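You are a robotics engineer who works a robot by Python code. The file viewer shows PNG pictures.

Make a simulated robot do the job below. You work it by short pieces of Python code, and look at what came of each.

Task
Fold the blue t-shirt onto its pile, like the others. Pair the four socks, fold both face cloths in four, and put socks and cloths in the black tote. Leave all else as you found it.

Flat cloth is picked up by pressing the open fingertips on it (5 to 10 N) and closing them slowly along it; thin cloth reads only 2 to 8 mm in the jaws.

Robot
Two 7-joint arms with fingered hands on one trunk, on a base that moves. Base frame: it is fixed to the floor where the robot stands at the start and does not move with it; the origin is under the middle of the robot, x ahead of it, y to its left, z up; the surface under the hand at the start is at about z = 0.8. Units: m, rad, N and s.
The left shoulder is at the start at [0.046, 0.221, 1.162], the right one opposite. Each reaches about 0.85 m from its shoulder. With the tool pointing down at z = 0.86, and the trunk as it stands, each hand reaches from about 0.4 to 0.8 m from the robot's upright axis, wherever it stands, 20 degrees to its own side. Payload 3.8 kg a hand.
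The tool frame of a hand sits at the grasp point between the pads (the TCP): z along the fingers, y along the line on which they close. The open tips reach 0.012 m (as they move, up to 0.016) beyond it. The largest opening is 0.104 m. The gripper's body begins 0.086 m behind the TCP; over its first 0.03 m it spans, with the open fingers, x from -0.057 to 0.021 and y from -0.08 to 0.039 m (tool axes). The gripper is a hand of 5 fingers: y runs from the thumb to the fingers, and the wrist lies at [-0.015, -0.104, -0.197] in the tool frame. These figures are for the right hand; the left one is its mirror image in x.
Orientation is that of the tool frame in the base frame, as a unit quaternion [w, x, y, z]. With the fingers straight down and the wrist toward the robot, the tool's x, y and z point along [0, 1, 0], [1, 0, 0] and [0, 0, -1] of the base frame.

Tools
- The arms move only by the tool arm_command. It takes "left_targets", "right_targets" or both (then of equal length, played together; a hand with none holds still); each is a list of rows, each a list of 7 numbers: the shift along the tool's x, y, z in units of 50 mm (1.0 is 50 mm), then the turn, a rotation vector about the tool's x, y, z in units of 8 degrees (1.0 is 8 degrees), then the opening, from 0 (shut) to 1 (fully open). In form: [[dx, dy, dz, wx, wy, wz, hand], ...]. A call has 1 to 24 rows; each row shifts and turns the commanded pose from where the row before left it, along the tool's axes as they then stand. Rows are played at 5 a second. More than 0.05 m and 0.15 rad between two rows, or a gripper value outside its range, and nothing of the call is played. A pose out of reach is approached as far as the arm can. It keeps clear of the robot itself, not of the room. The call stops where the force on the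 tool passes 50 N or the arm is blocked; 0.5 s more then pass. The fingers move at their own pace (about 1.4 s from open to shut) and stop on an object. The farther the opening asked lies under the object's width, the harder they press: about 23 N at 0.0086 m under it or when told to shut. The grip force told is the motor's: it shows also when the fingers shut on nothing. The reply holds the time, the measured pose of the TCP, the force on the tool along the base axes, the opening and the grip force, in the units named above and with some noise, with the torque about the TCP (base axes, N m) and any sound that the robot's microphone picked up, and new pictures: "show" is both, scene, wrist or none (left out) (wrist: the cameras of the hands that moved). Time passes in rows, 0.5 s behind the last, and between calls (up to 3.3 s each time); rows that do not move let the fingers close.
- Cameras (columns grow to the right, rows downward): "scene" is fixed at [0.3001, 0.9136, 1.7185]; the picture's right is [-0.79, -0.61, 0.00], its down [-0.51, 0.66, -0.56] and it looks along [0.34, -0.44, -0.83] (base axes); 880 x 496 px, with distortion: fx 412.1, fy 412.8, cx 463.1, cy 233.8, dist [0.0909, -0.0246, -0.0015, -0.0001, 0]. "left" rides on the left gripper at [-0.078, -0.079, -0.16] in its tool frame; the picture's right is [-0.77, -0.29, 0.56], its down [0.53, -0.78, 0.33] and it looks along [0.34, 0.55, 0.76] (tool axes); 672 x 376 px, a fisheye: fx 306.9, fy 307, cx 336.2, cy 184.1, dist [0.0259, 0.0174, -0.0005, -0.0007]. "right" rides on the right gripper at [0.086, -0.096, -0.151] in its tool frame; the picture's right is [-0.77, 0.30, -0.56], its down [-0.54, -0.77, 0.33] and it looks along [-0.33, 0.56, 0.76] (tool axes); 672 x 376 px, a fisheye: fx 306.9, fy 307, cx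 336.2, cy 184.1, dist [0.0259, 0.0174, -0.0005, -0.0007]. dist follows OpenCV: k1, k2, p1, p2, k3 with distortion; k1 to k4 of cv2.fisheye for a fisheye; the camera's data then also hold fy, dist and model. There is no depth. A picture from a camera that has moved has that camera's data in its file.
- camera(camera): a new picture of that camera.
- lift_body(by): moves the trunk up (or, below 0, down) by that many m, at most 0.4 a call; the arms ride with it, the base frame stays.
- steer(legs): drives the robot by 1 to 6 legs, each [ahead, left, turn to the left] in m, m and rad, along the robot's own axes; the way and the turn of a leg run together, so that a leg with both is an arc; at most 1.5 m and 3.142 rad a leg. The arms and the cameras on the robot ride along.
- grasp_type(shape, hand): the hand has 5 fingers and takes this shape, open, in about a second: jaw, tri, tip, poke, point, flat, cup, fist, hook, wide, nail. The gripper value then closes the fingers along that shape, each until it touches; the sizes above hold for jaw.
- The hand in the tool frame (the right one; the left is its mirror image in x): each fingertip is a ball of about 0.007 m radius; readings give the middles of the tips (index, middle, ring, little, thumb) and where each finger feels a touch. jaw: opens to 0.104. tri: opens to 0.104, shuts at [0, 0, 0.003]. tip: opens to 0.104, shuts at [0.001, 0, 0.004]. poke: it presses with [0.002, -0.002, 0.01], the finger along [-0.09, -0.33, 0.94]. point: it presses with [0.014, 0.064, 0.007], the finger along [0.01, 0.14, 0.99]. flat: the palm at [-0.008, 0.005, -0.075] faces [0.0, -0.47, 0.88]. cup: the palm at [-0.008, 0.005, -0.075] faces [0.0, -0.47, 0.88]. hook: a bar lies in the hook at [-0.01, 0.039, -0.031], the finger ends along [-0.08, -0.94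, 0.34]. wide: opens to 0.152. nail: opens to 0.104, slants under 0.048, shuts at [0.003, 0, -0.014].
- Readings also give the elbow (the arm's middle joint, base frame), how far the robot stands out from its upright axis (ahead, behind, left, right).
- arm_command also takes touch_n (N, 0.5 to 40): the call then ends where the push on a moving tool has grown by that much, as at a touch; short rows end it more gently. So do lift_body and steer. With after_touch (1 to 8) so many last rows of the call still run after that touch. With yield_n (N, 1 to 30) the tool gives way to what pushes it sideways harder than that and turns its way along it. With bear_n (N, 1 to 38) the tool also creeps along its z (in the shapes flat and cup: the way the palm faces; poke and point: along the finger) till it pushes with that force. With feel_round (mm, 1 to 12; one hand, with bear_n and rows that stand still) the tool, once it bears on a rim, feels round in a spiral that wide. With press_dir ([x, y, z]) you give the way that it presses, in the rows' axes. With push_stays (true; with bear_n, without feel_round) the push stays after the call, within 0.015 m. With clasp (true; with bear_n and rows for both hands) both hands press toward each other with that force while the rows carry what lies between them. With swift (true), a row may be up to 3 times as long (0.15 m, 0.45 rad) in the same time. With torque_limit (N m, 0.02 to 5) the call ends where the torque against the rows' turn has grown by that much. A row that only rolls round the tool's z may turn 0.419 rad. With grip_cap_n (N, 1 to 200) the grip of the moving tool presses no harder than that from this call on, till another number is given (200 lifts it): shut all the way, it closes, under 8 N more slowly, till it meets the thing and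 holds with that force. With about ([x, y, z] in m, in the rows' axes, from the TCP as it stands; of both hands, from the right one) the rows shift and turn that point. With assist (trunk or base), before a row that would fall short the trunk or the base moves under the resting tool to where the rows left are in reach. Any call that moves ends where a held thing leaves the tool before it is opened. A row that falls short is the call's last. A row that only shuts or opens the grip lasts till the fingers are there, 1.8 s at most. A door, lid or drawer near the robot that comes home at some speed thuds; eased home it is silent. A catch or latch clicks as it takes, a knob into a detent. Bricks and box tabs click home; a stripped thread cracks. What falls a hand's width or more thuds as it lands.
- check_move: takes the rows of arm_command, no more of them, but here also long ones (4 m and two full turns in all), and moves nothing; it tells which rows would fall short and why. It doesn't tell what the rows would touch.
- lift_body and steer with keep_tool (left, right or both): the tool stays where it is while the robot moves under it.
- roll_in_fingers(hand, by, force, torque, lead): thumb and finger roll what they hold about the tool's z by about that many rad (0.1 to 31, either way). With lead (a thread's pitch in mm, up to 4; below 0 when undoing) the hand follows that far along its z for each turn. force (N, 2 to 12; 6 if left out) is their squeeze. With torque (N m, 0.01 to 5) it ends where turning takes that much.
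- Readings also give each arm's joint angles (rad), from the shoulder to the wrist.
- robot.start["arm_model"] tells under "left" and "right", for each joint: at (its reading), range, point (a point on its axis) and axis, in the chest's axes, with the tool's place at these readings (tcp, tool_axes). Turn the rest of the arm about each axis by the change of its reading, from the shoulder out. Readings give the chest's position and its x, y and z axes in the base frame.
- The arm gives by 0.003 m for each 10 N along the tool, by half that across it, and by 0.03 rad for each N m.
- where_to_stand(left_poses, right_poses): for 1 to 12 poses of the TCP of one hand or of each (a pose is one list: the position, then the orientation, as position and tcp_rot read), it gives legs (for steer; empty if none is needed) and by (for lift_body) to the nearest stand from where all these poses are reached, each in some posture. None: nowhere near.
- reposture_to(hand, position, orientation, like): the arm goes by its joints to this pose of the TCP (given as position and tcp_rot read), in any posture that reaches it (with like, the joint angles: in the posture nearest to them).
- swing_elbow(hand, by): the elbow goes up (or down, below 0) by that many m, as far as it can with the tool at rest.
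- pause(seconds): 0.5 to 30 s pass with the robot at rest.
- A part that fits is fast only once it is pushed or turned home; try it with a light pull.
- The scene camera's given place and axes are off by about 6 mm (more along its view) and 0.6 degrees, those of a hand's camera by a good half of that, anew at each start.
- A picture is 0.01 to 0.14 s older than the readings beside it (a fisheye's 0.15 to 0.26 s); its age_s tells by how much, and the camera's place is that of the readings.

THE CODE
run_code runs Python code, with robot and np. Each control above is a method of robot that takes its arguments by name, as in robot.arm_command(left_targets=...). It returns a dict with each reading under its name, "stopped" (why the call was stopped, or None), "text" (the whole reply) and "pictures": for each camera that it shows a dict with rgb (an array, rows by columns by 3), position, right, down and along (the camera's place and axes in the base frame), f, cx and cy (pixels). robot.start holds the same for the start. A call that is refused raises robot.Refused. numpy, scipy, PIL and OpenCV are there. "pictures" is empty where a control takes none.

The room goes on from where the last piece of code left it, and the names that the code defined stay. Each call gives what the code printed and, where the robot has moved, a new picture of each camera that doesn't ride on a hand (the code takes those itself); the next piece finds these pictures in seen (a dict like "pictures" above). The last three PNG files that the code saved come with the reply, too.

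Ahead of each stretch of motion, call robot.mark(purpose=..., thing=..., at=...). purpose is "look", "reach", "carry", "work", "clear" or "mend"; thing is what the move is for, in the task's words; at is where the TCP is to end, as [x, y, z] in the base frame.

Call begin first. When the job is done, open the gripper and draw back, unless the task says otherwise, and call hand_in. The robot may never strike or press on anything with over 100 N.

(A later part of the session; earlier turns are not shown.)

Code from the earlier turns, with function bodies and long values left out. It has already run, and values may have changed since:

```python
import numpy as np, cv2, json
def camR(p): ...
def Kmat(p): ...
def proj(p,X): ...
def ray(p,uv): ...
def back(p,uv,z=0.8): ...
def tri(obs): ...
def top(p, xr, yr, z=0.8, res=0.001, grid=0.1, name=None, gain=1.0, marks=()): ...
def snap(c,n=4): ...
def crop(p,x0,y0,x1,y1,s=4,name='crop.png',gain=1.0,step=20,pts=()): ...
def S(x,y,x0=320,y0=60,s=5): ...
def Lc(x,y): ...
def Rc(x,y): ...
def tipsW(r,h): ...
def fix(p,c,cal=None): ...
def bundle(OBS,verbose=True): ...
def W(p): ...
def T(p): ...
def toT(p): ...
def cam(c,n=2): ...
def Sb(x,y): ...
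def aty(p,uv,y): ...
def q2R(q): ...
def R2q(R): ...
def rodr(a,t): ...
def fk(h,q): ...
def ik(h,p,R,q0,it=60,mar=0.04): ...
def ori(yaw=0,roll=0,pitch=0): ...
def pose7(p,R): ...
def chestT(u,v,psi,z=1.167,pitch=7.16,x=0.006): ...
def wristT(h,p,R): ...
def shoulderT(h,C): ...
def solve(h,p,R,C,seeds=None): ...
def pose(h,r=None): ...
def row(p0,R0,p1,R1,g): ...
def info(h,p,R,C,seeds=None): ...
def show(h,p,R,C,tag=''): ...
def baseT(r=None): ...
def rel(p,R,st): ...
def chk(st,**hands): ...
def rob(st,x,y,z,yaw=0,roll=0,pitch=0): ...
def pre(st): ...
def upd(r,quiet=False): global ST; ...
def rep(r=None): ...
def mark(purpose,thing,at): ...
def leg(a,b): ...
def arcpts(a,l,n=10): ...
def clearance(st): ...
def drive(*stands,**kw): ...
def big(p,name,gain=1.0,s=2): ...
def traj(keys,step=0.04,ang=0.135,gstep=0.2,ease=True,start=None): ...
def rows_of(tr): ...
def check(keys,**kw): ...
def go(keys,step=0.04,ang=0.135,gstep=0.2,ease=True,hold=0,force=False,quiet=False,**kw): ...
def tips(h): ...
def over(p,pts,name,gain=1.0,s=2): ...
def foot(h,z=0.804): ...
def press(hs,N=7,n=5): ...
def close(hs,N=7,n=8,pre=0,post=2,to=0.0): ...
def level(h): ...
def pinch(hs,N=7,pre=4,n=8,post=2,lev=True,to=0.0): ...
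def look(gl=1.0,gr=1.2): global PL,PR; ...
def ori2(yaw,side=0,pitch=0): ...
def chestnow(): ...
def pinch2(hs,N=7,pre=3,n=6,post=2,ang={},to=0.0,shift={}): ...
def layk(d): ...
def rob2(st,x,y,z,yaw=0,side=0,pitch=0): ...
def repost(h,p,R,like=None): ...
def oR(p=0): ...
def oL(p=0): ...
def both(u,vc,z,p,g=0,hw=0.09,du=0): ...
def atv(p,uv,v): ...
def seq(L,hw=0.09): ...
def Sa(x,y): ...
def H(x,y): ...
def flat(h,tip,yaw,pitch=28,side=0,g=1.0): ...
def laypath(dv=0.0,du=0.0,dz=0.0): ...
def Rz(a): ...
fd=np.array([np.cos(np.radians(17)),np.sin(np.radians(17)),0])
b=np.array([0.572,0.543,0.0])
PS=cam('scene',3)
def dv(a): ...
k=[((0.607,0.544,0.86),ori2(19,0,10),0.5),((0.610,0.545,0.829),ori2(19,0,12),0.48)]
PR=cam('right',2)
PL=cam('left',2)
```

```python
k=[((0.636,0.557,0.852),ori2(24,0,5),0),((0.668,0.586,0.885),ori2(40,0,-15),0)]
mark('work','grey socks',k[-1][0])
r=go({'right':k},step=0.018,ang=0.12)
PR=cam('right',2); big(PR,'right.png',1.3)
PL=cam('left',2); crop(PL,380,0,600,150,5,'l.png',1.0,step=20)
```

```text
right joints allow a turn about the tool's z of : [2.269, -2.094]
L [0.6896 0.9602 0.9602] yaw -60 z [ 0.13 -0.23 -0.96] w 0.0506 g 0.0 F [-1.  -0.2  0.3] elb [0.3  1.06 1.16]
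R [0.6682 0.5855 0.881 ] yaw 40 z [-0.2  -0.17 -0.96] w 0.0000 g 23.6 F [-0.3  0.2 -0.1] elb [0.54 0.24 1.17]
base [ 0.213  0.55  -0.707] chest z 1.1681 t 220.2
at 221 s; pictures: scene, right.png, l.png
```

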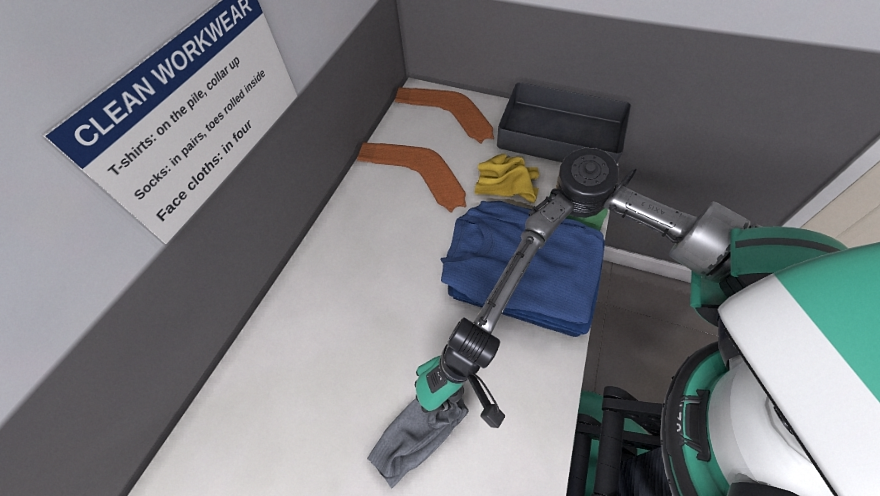

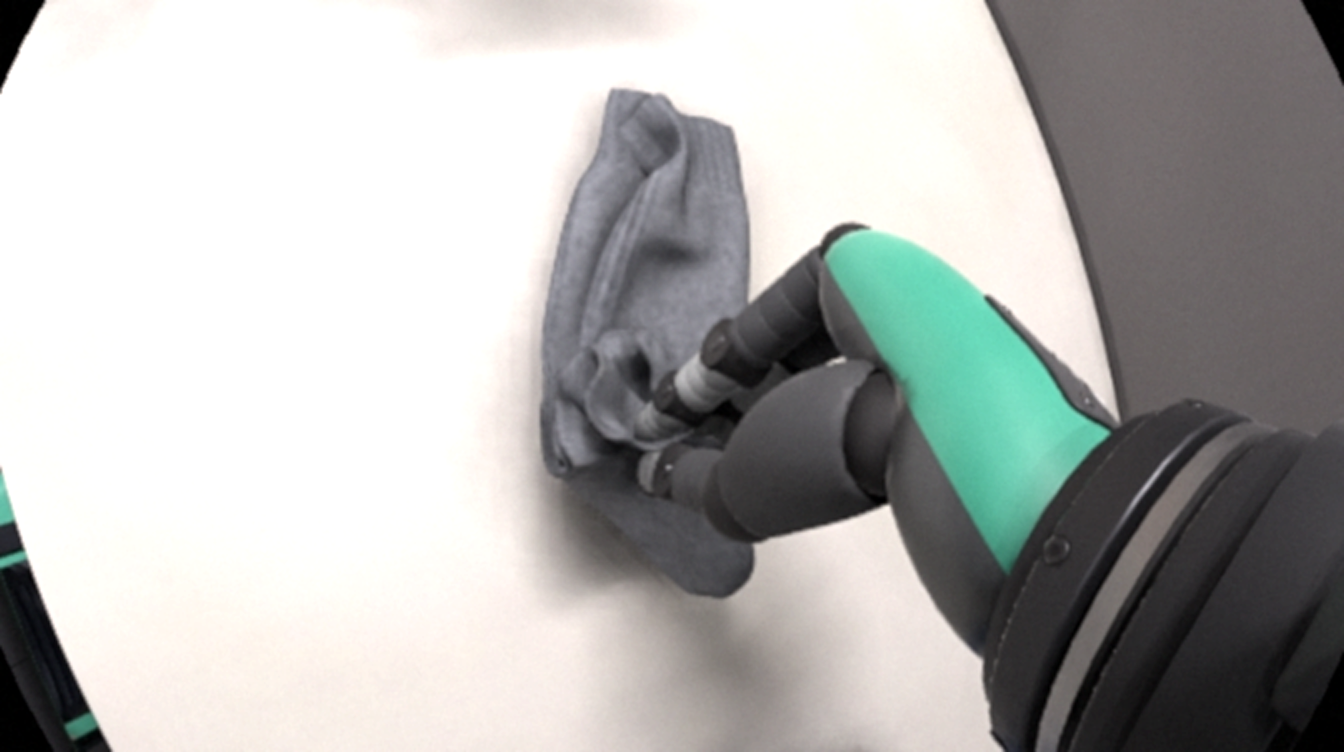

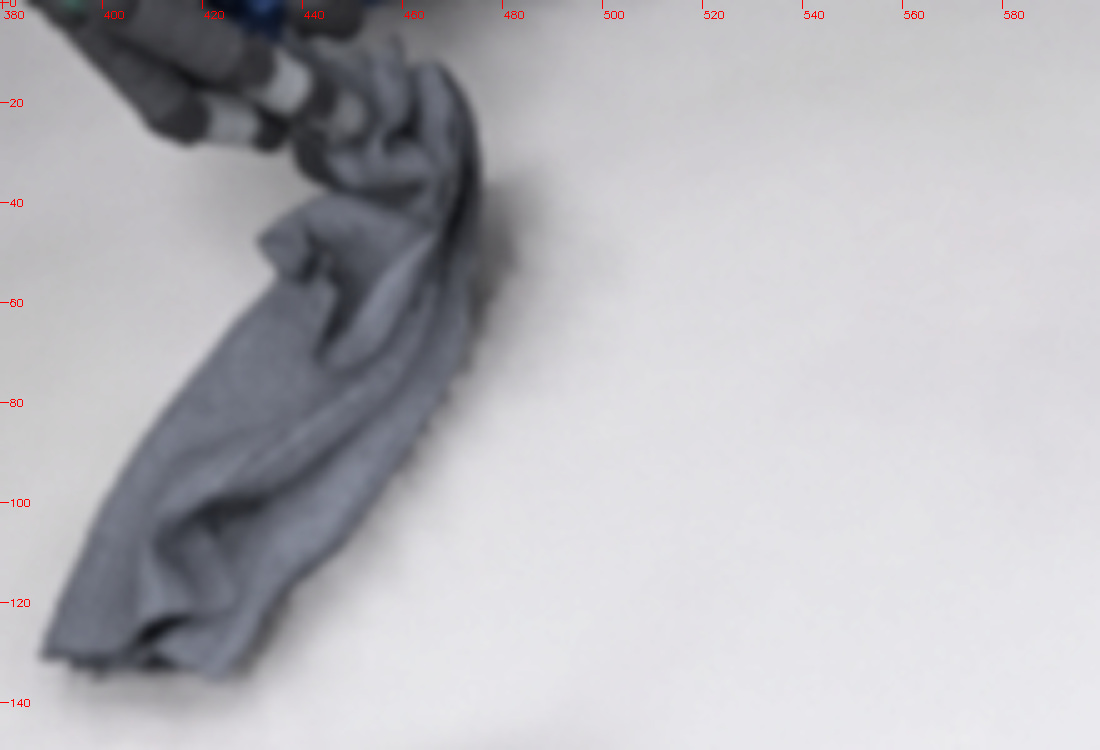

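```python
k=[((0.70,0.622,0.874),ori2(54,0,-35),0),((0.714,0.645,0.846),ori2(62,0,-48),0)]
mark('work','grey socks',k[-1][0])
r=go({'right':k},step=0.018,ang=0.11)
PR=cam('right',2); big(PR,'right.png',1.3)
PL=cam('left',2); crop(PL,360,0,580,150,5,'l.png',1.0,step=20)
```

```text
NOT MOVED: 8 right hand would fall short: row 7, 8 (row 7: joint 2 at its end (1 is at the shoulder); short by 0.004 m and 0.017 rad; the last pose is in reach with the trunk moved by -0.1 m; with assist the robot looks for a place from which the rows are in reach)
at 221 s; pictures: scene, right.png, l.png
```

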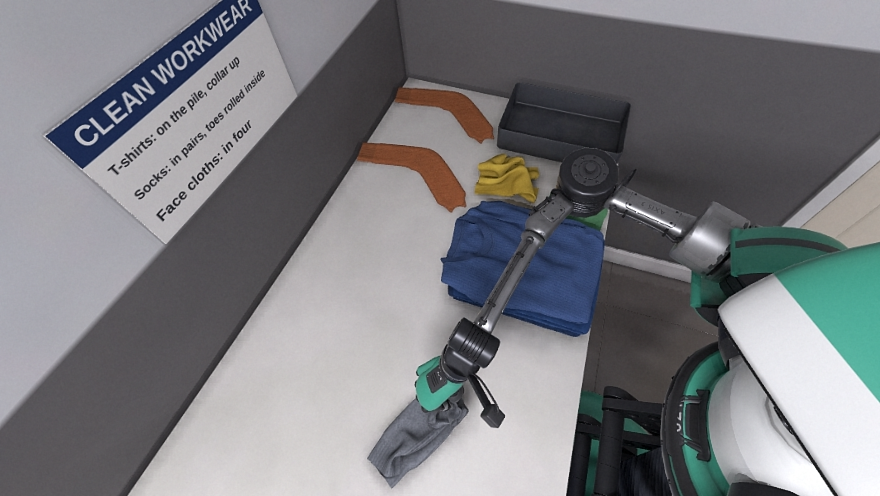

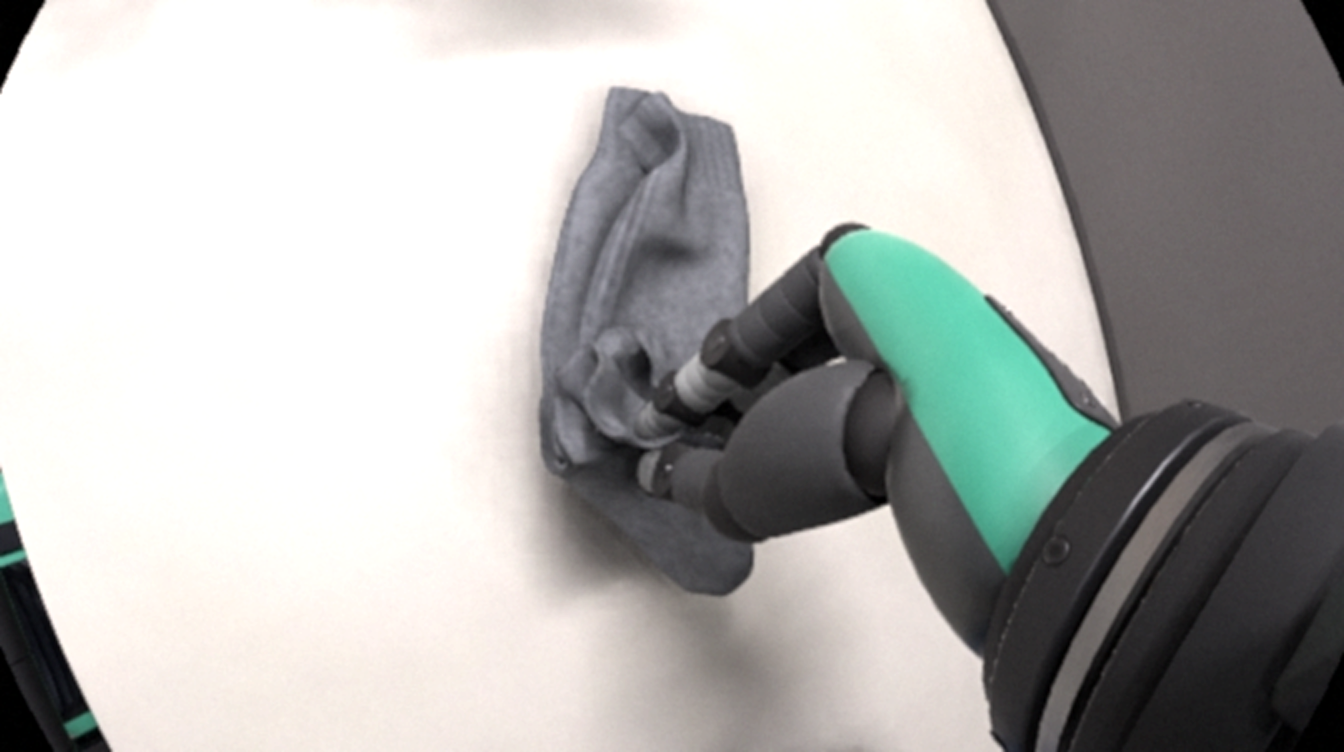

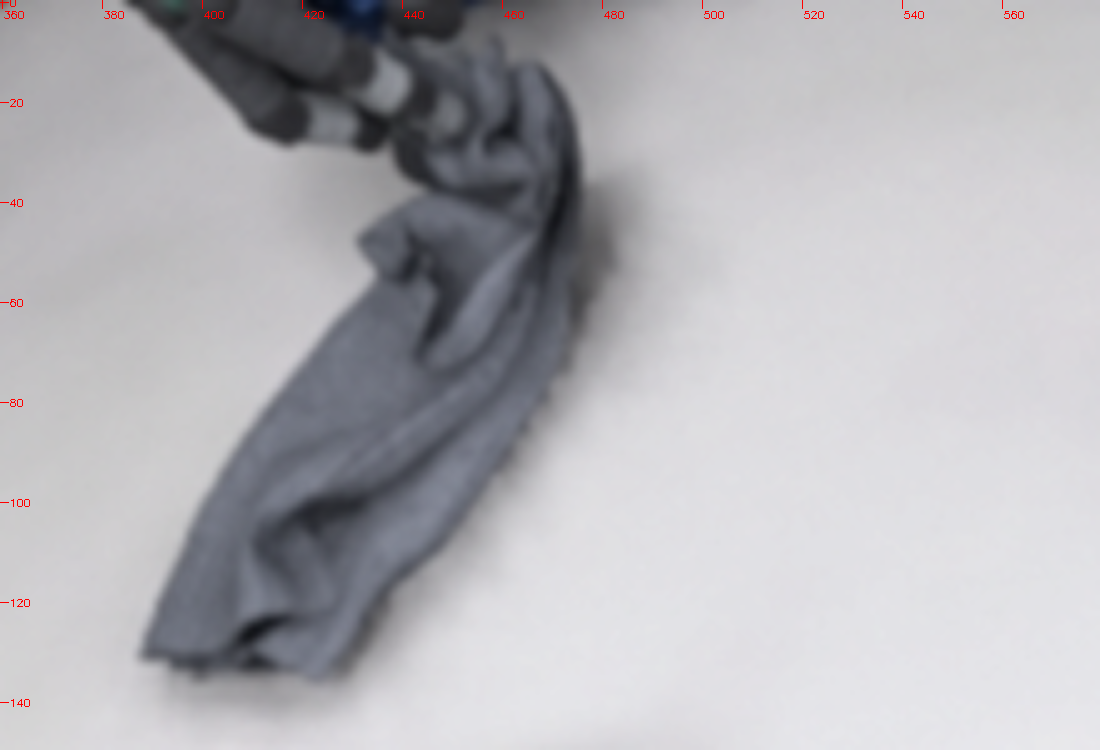

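```python
done=False
for y,s,pi in [(62,-10,-45),(62,-8,-40),(60,0,-40),(60,-10,-34),(60,0,-32)]:
    k=[((0.70,0.622,0.874),ori2(54,s/2,pi*0.7),0),((0.714,0.645,0.846),ori2(y,s,pi),0)]
    k3=[((0.721,0.659,0.856),ori2(y,s,pi+8),0.38),((0.724,0.665,0.895),ori2(y,s/2,pi+22),0.5)]
    n,t=check({'right':k+k3},step=0.018,ang=0.11); print(y,s,pi,t[:90])
    if 'every' in t: done=True; break
if done:
    mark('work','grey socks',k[-1][0])
    r=go({'right':k},step=0.018,ang=0.11)
    PR=cam('right',2); big(PR,'right.png',1.3)
    PL=cam('left',2); crop(PL,360,0,580,150,5,'l.png',1.0,step=20)
```

```text
62 -10 -45 every row is in reach
   right joints allow a turn about the tool's z of : [0.698, 0.0]
L [0.6895 0.9603 0.9605] yaw -60 z [ 0.13 -0.23 -0.96] w 0.0506 g 0.1 F [-0.8  0.2  1. ] elb [0.3  1.06 1.16]
R [0.7138 0.6447 0.8467] yaw 62 z [-0.17 -0.69 -0.7 ] w 0.0000 g 23.2 F [-0.3  0.1  0.2] elb [0.51 0.47 1.11]
base [ 0.213  0.55  -0.707] chest z 1.1682 t 222.7
at 223 s; pictures: scene, right.png, l.png
```

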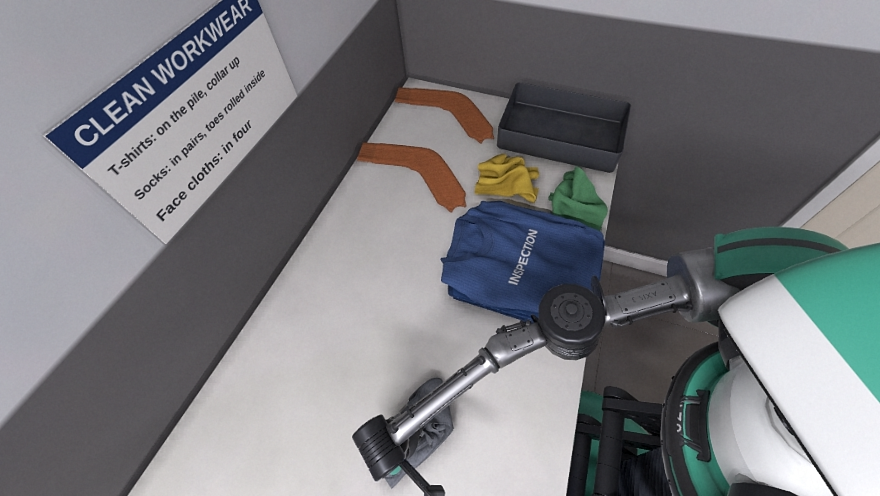

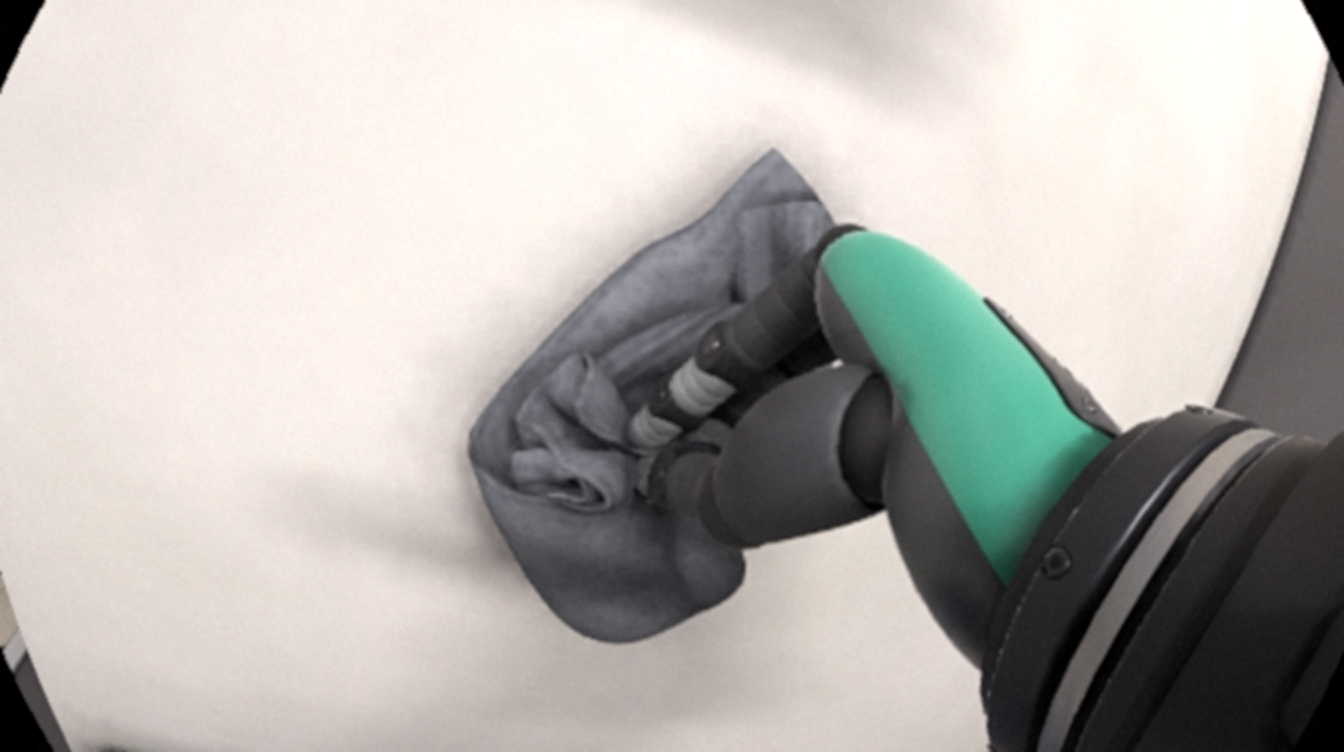

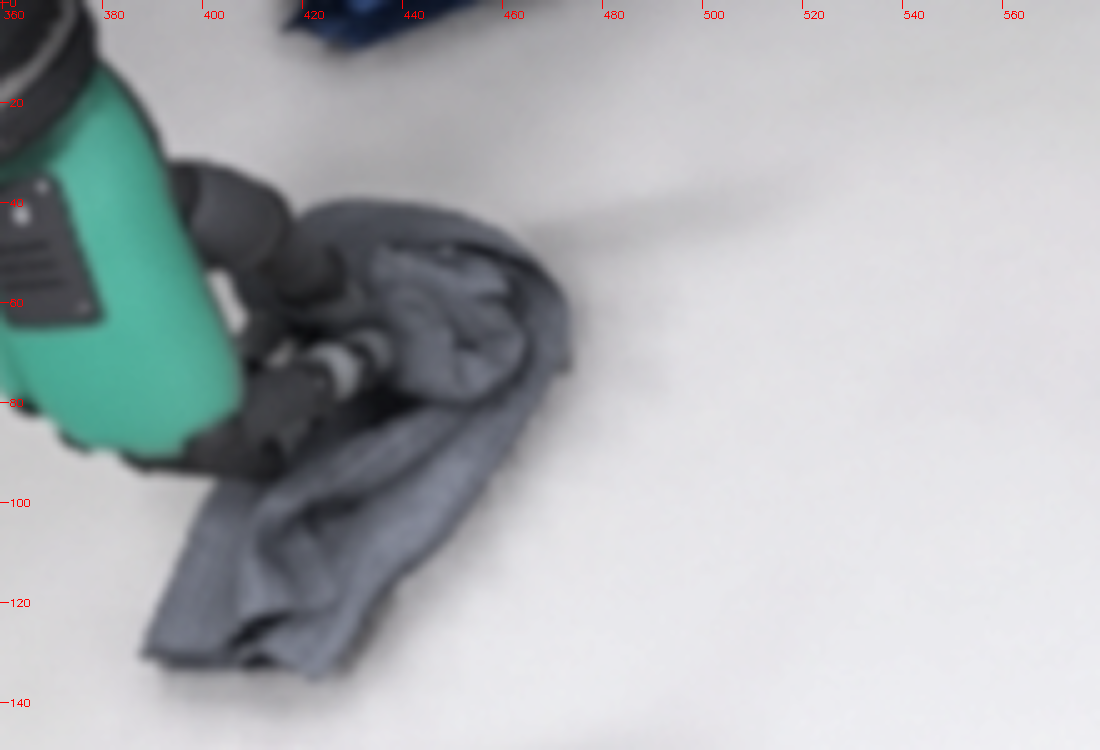

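```python
k=k3+[((0.69,0.59,0.91),ori2(52,0,2),0.6)]
mark('work','grey socks',k[-1][0])
r=go({'right':k},step=0.025,ang=0.12,gstep=0.13)
if r:
    PR=cam('right',2); big(PR,'right.png',1.3)
    PL=cam('left',2); crop(PL,360,0,580,150,5,'l.png',1.0,step=20)
    top(PR,(0.6,0.85),(0.5,0.8),0.82,0.0004,0.02,'top.png',1.5)
```

```text
right joints allow a turn about the tool's z of : [2.793, -2.967]
L [0.6896 0.9603 0.9601] yaw -60 z [ 0.13 -0.23 -0.96] w 0.0506 g 0.0 F [-1.3 -0.4  0.7] elb [0.3  1.06 1.16]
R [0.6902 0.591  0.9101] yaw 52 z [ 0.03  0.03 -1.  ] w 0.0605 g 0.0 F [ 0.  -0.2 -0.3] elb [0.51 0.19 1.1 ]
base [ 0.213  0.55  -0.707] chest z 1.1673 t 225.4
at 225 s; pictures: scene, right.png, l.png, top.png
```

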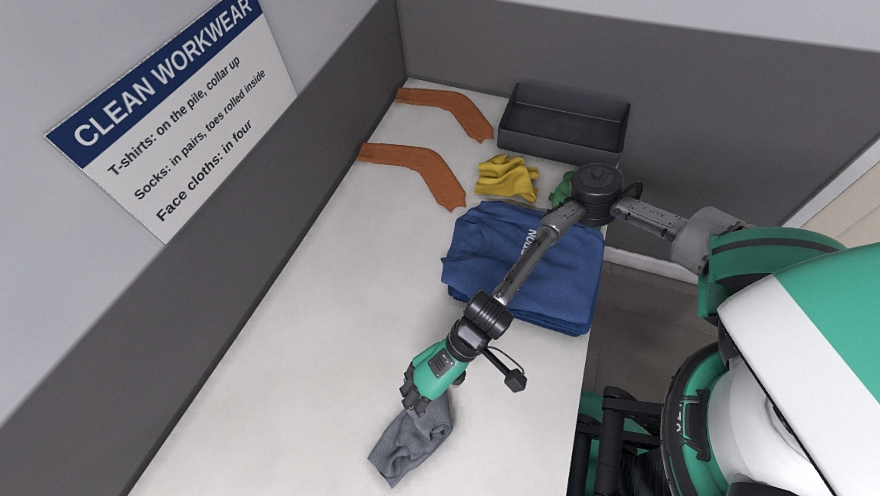

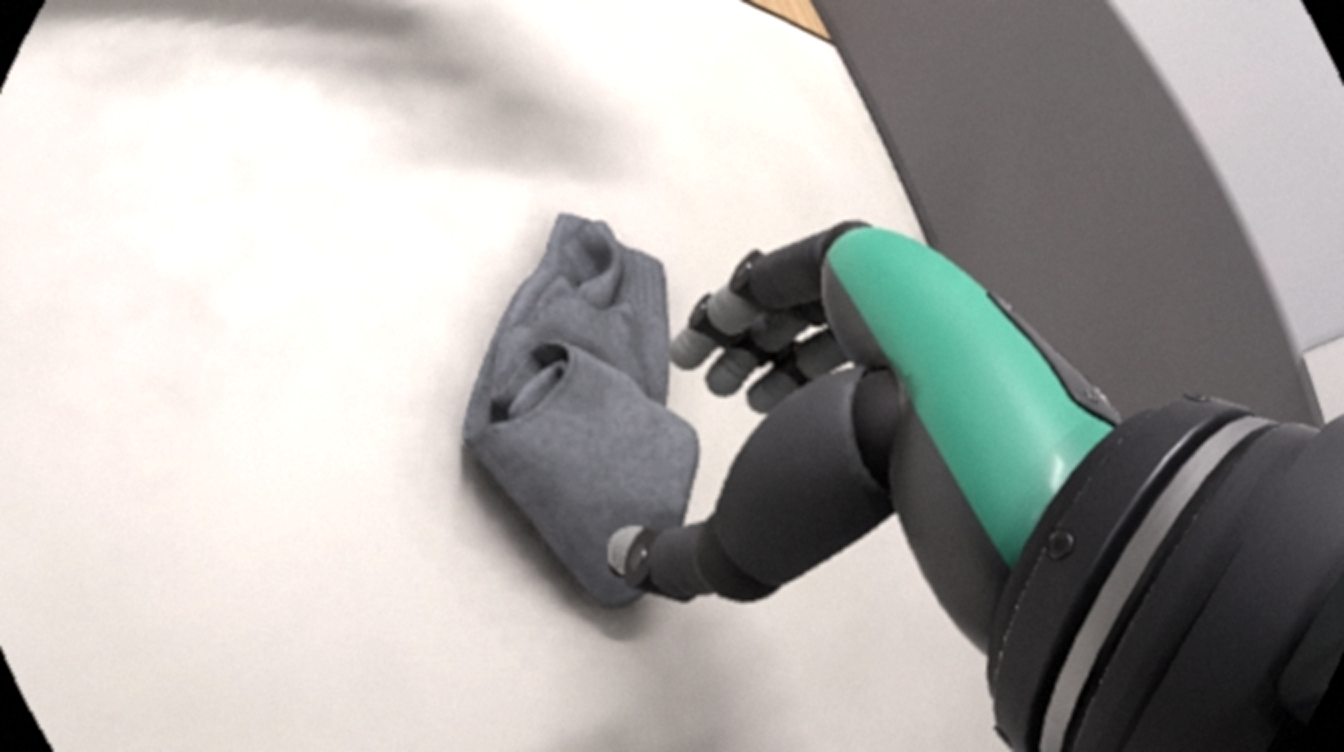

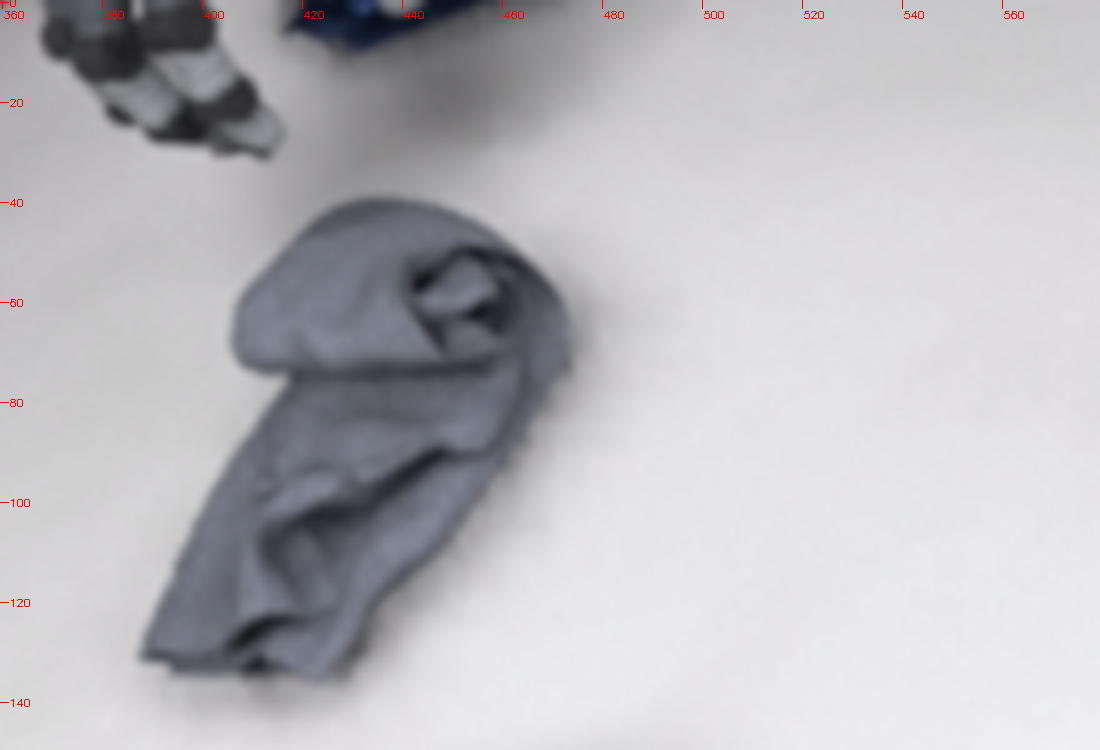

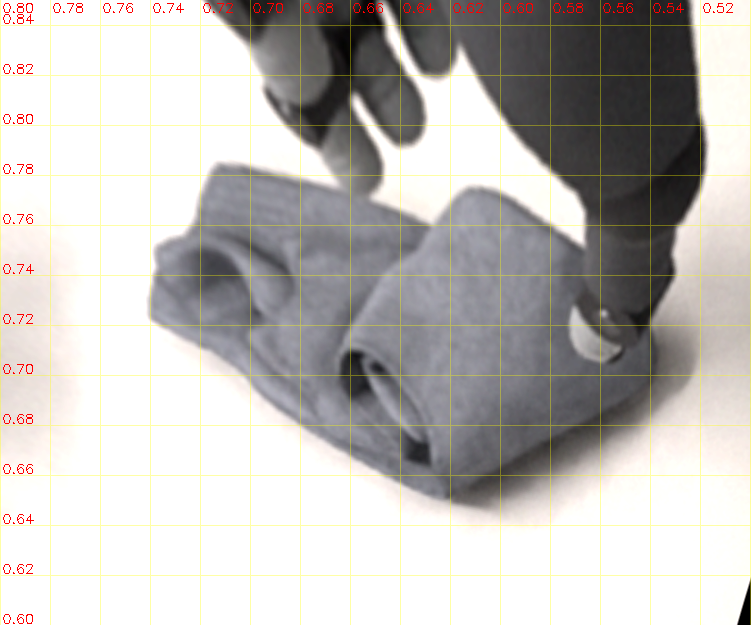

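```python
e=np.array([0.676,0.582,0]); d=dv(36); t_=dv(126)
g0=e+0.008*d+0.006*t_
kA=[(g0-0.004*d+[0,0,0.868],ori2(40,0,10),0.56),(g0+[0,0,0.832],ori2(36,0,14),0.56)]
g1=g0+0.02*d
for y,s,pi in [(62,-12,-40),(62,-12,-32),(60,-12,-25),(58,-15,-18)]:
    kB=[(g1+[0,0,0.822],ori2(36,0,14),0),(g1+0.006*d+[0,0,0.852],ori2(40,0,6),0),((0.725,0.64,0.882),ori2(52,s/2,pi*0.4),0),((0.748,0.682,0.872),ori2(60,s,pi*0.85),0),((0.755,0.70,0.846),ori2(y,s,pi),0)]
    print(y,s,pi,check({'right':kA+kB})[1][:150])
```

```text
62 -12 -40 right hand would fall short: row 14, 15 (row 14: joint 2 at its end (1 is at the shoulder); short by 0.014 m and 0.07 rad; no clear posture reaches th
62 -12 -32 right hand would fall short: row 14 (row 14: joint 2 at its end (1 is at the shoulder); short by 0.017 m and 0.035 rad; the last pose is in reach with
60 -12 -25 every row is in reach
58 -15 -18 every row is in reach
at 225 s; pictures: scene
```

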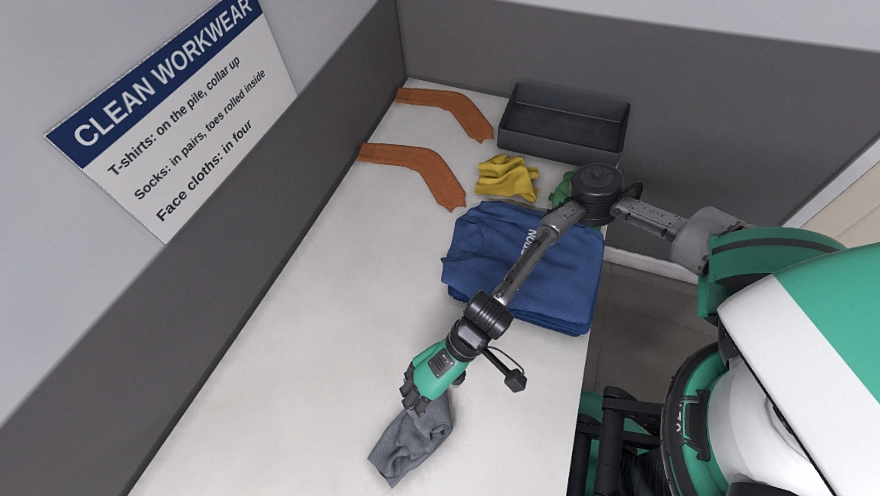

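```python
kA=[(g0-0.004*d+[0,0,0.868],ori2(40,0,14),0.56),(g0+[0,0,0.833],ori2(36,0,20),0.56)]
mark('work','grey socks',kA[-1][0])
r=go({'right':kA},step=0.025,quiet=True)
r=pinch2(['right'],N=6,pre=4,n=7,post=3)
p0=pose('right')[0]
k=[(p0+0.006*d+[0,0,0.028],ori2(40,0,10),0),(np.r_[(p0+0.036*dv(46))[:2],0.878],ori2(50,-5,-12),0)]
r=go({'right':k},step=0.018,ang=0.12)
PR=cam('right',2); big(PR,'right.png',1.3)
PL=cam('left',2); crop(PL,360,0,580,150,5,'l.png',1.0,step=20)
```

```text
left_mean force : [-0.98, -0.42, 0.67]
   right_mean force : [0.31, -0.13, 3.87]
   right joints allow a turn about the tool's z of : [1.92, -0.873]
L [0.6892 0.9602 0.9603] yaw -60 z [ 0.13 -0.23 -0.96] w 0.0506 g 0.0 F [-1.1  0.1  0.8] elb [0.3  1.06 1.16]
R [0.6834 0.5941 0.8211] yaw 36 z [ 0.28  0.2  -0.94] w 0.0146 g 23.0 F [0.8 0.9 6.9] elb [0.45 0.17 1.01]
base [ 0.213  0.55  -0.707] chest z 1.1672 t 232.2
   right joints allow a turn about the tool's z of : [1.92, -1.396]
L [0.6897 0.9603 0.9602] yaw -60 z [ 0.13 -0.23 -0.96] w 0.0506 g 0.0 F [-0.9  0.3  0.8] elb [0.3  1.06 1.16]
R [0.708  0.6193 0.8738] yaw 50 z [-0.07 -0.22 -0.97] w 0.0083 g 23.1 F [-0.2 -0.2  0. ] elb [0.54 0.27 1.1 ]
base [ 0.213  0.55  -0.707] chest z 1.1672 t 234.2
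at 234 s; pictures: scene, right.png, l.png
```

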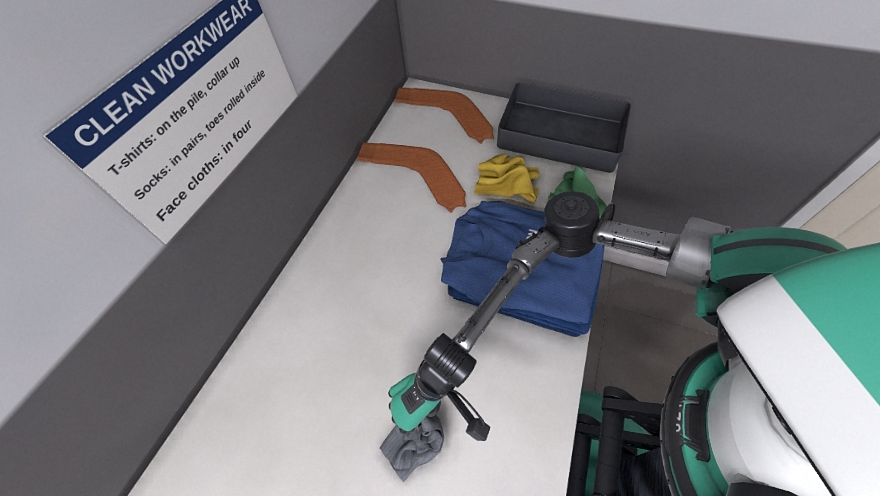

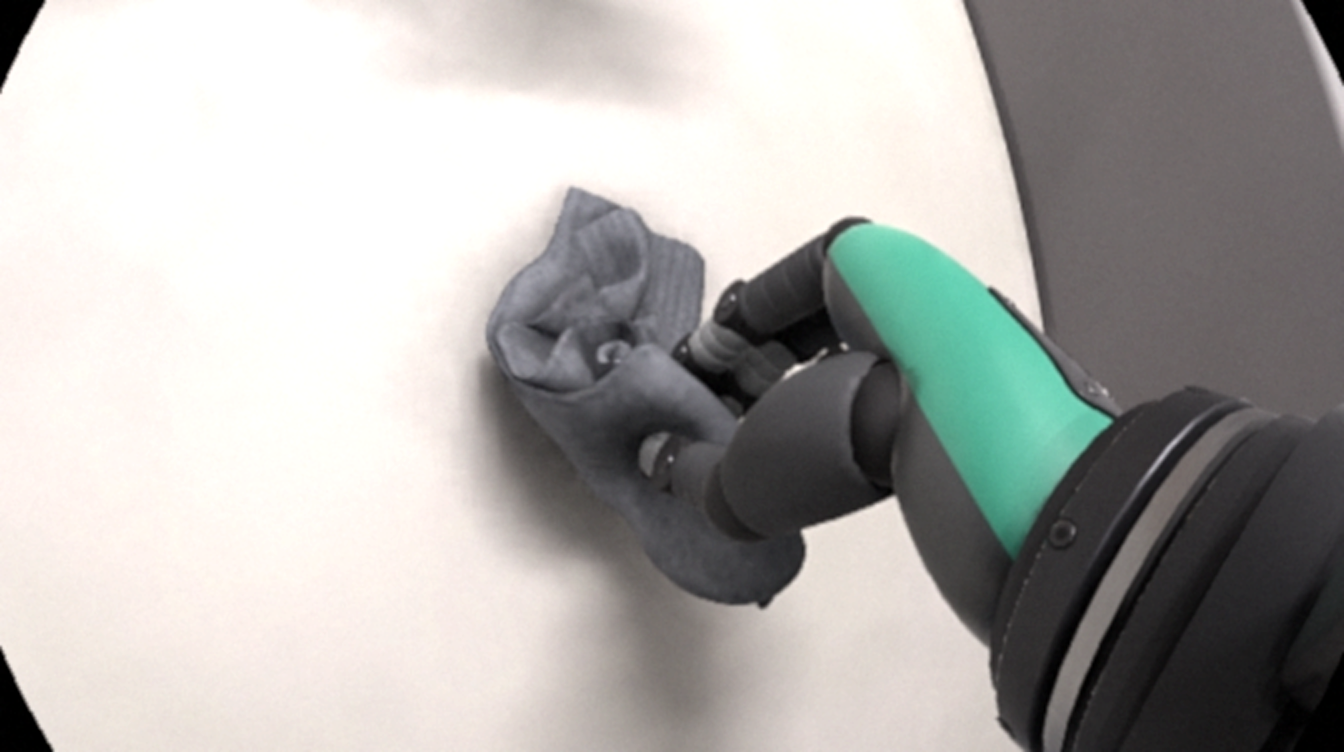

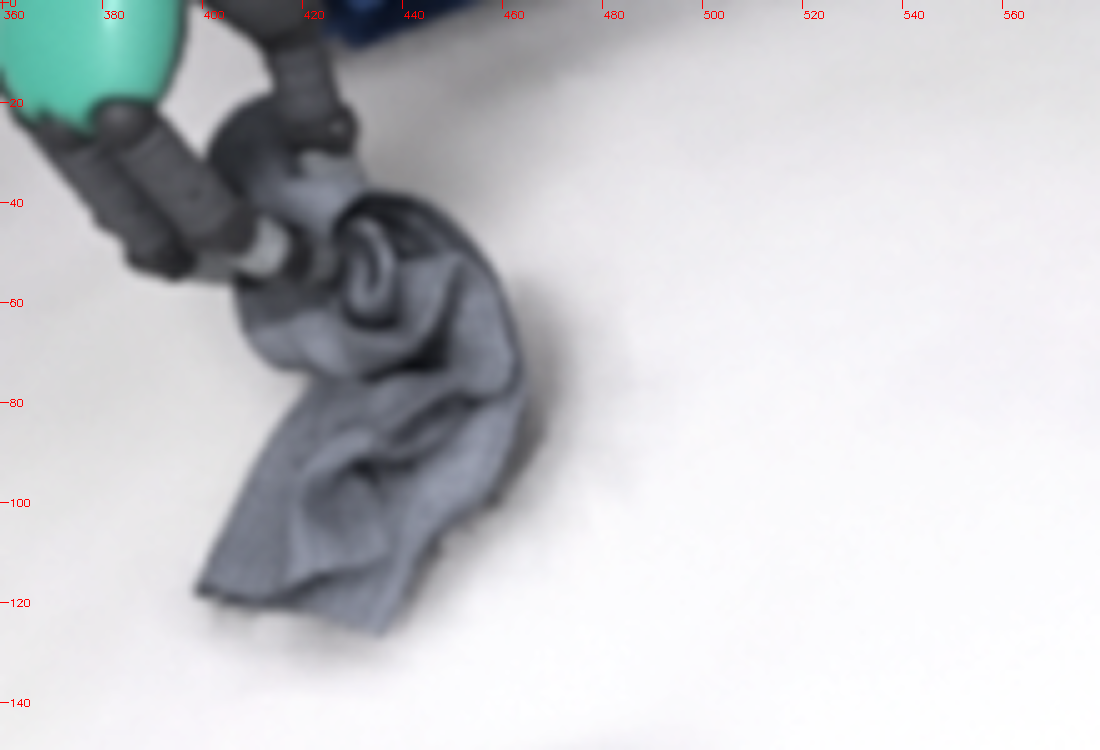

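```python
print([back(PL,uv,0.806).round(3) for uv in [(399,117),(436,126)]])
for y,s,pi in [(60,-10,-45),(60,-10,-38),(58,-12,-32),(58,-12,-26)]:
    k=[((0.725,0.657,0.868),ori2(57,-8,pi*0.75),0),((0.733,0.678,0.844),ori2(y,s,pi),0)]
    k3=[((0.740,0.692,0.855),ori2(y,s,pi+10),0.4),((0.742,0.697,0.895),ori2(y,s/2,pi+24),0.6),((0.725,0.665,0.915),ori2(y-3,0,0),0.9)]
    n,t=check({'right':k+k3},step=0.018,ang=0.11); print(y,s,pi,t[:90])
    if 'every' in t: break
mark('work','grey socks',k[-1][0])
r=go({'right':k},step=0.018,ang=0.11)
if r:
    PR=cam('right',2); big(PR,'right.png',1.3)
    PL=cam('left',2); crop(PL,360,0,580,150,5,'l.png',1.0,step=20)
```

```text
[array([0.779, 0.69 , 0.806]), array([0.713, 0.731, 0.806])]
60 -10 -45 right hand would fall short: row 6, 7 (row 6: joint 2 at its end (1 is at the shoulder); s
60 -10 -38 right hand would fall short: row 6 (row 6: joint 2 at its end (1 is at the shoulder); shor
58 -12 -32 every row is in reach
   right joints allow a turn about the tool's z of : [0.698, -0.175]
L [0.6896 0.9602 0.9602] yaw -60 z [ 0.13 -0.23 -0.96] w 0.0506 g 0.2 F [-1.1 -0.   1.3] elb [0.3  1.06 1.16]
R [0.733  0.6788 0.8436] yaw 58 z [-0.1  -0.55 -0.83] w 0.0082 g 22.7 F [-0.1 -0.1  0.9] elb [0.52 0.45 1.11]
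base [ 0.213  0.55  -0.707] chest z 1.1672 t 235.9
at 237 s; pictures: scene, right.png, l.png
```

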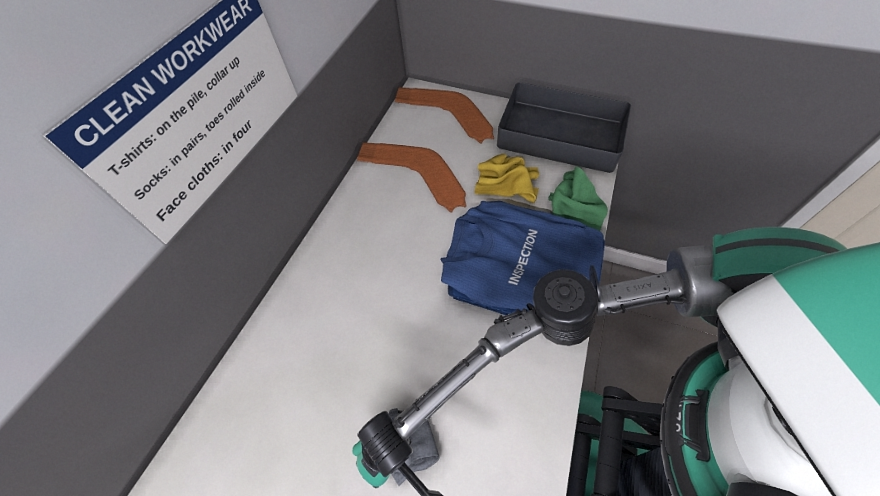

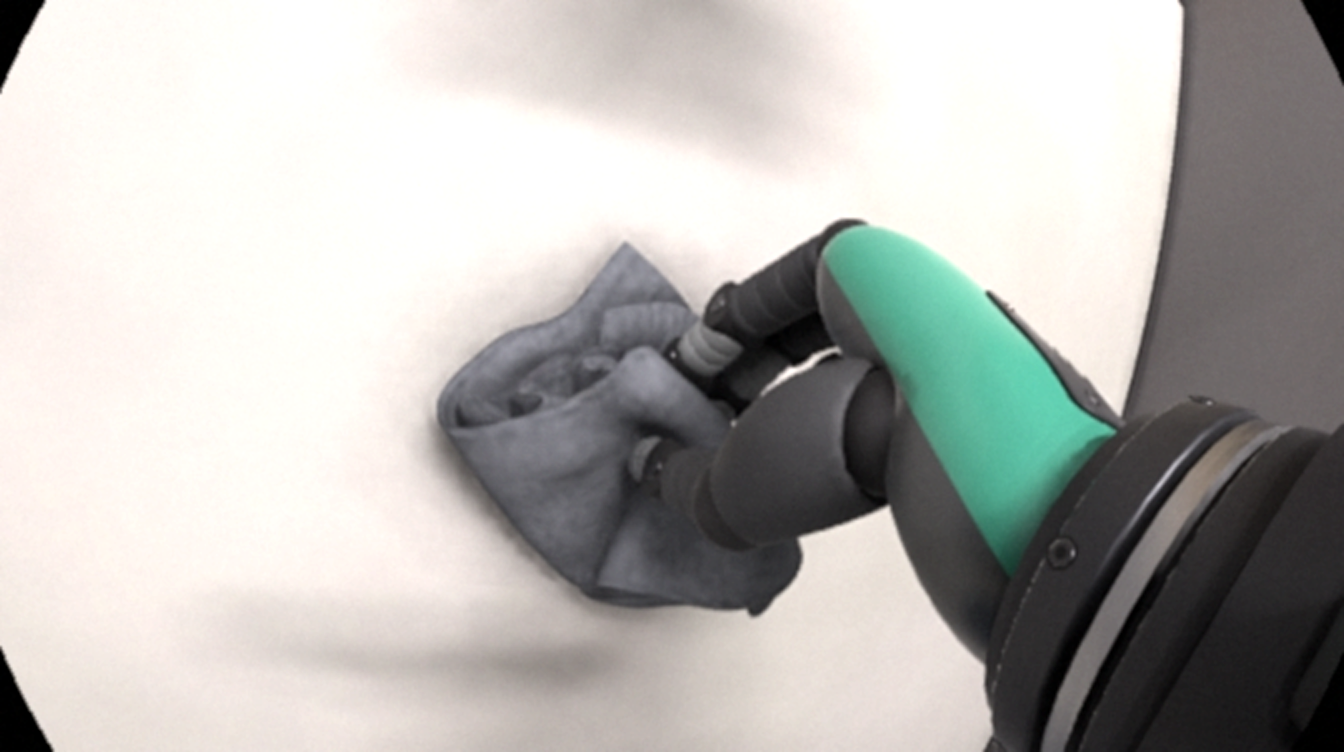

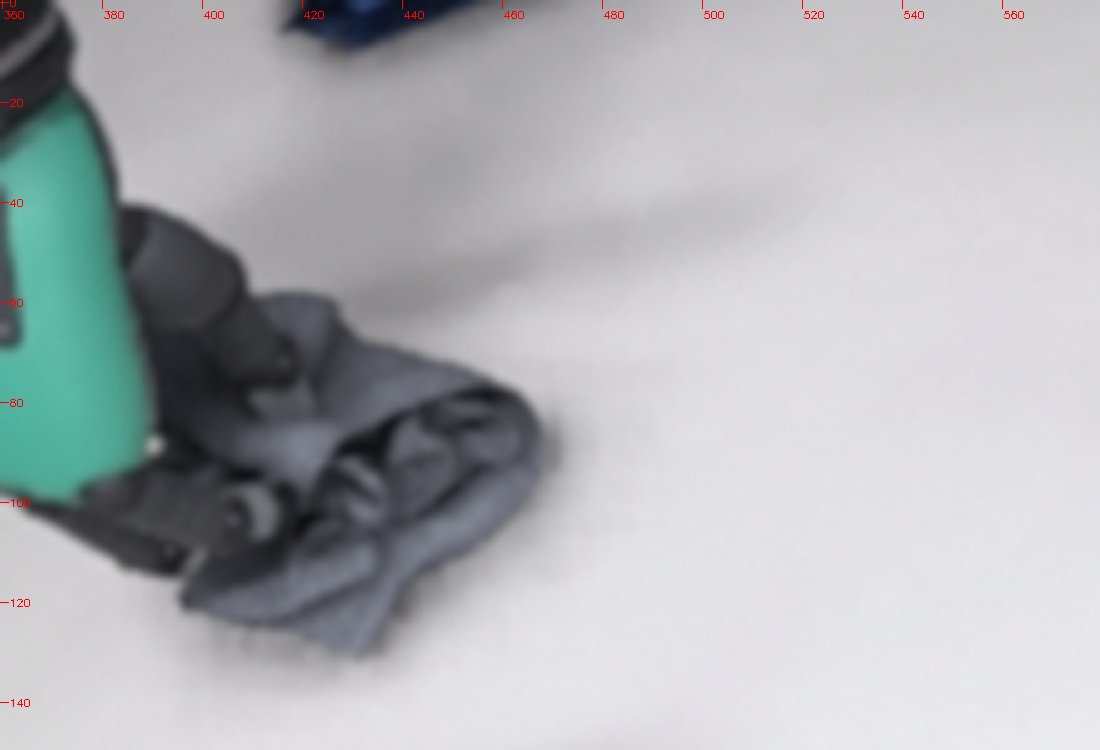

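```python
mark('work','grey socks',k3[-1][0])
r=go({'right':k3},step=0.025,ang=0.12,gstep=0.13)
if r:
    PR=cam('right',2); big(PR,'right.png',1.3)
    PL=cam('left',2); crop(PL,360,0,580,150,5,'l.png',1.0,step=20)
    top(PR,(0.6,0.85),(0.5,0.8),0.825,0.0004,0.02,'top.png',1.5)
```

```text
right joints allow a turn about the tool's z of : [2.094, -1.396]
L [0.6896 0.9602 0.96  ] yaw -60 z [ 0.13 -0.23 -0.96] w 0.0506 g 0.1 F [-1.1  0.3  0.7] elb [0.3  1.06 1.16]
R [0.725  0.6646 0.9157] yaw 55 z [ 0.01  0.   -1.  ] w 0.0854 g 0.0 F [-0.  -0.4 -0.3] elb [0.54 0.27 1.1 ]
base [ 0.213  0.55  -0.707] chest z 1.1673 t 238.9
at 239 s; pictures: scene, right.png, l.png, top.png
```

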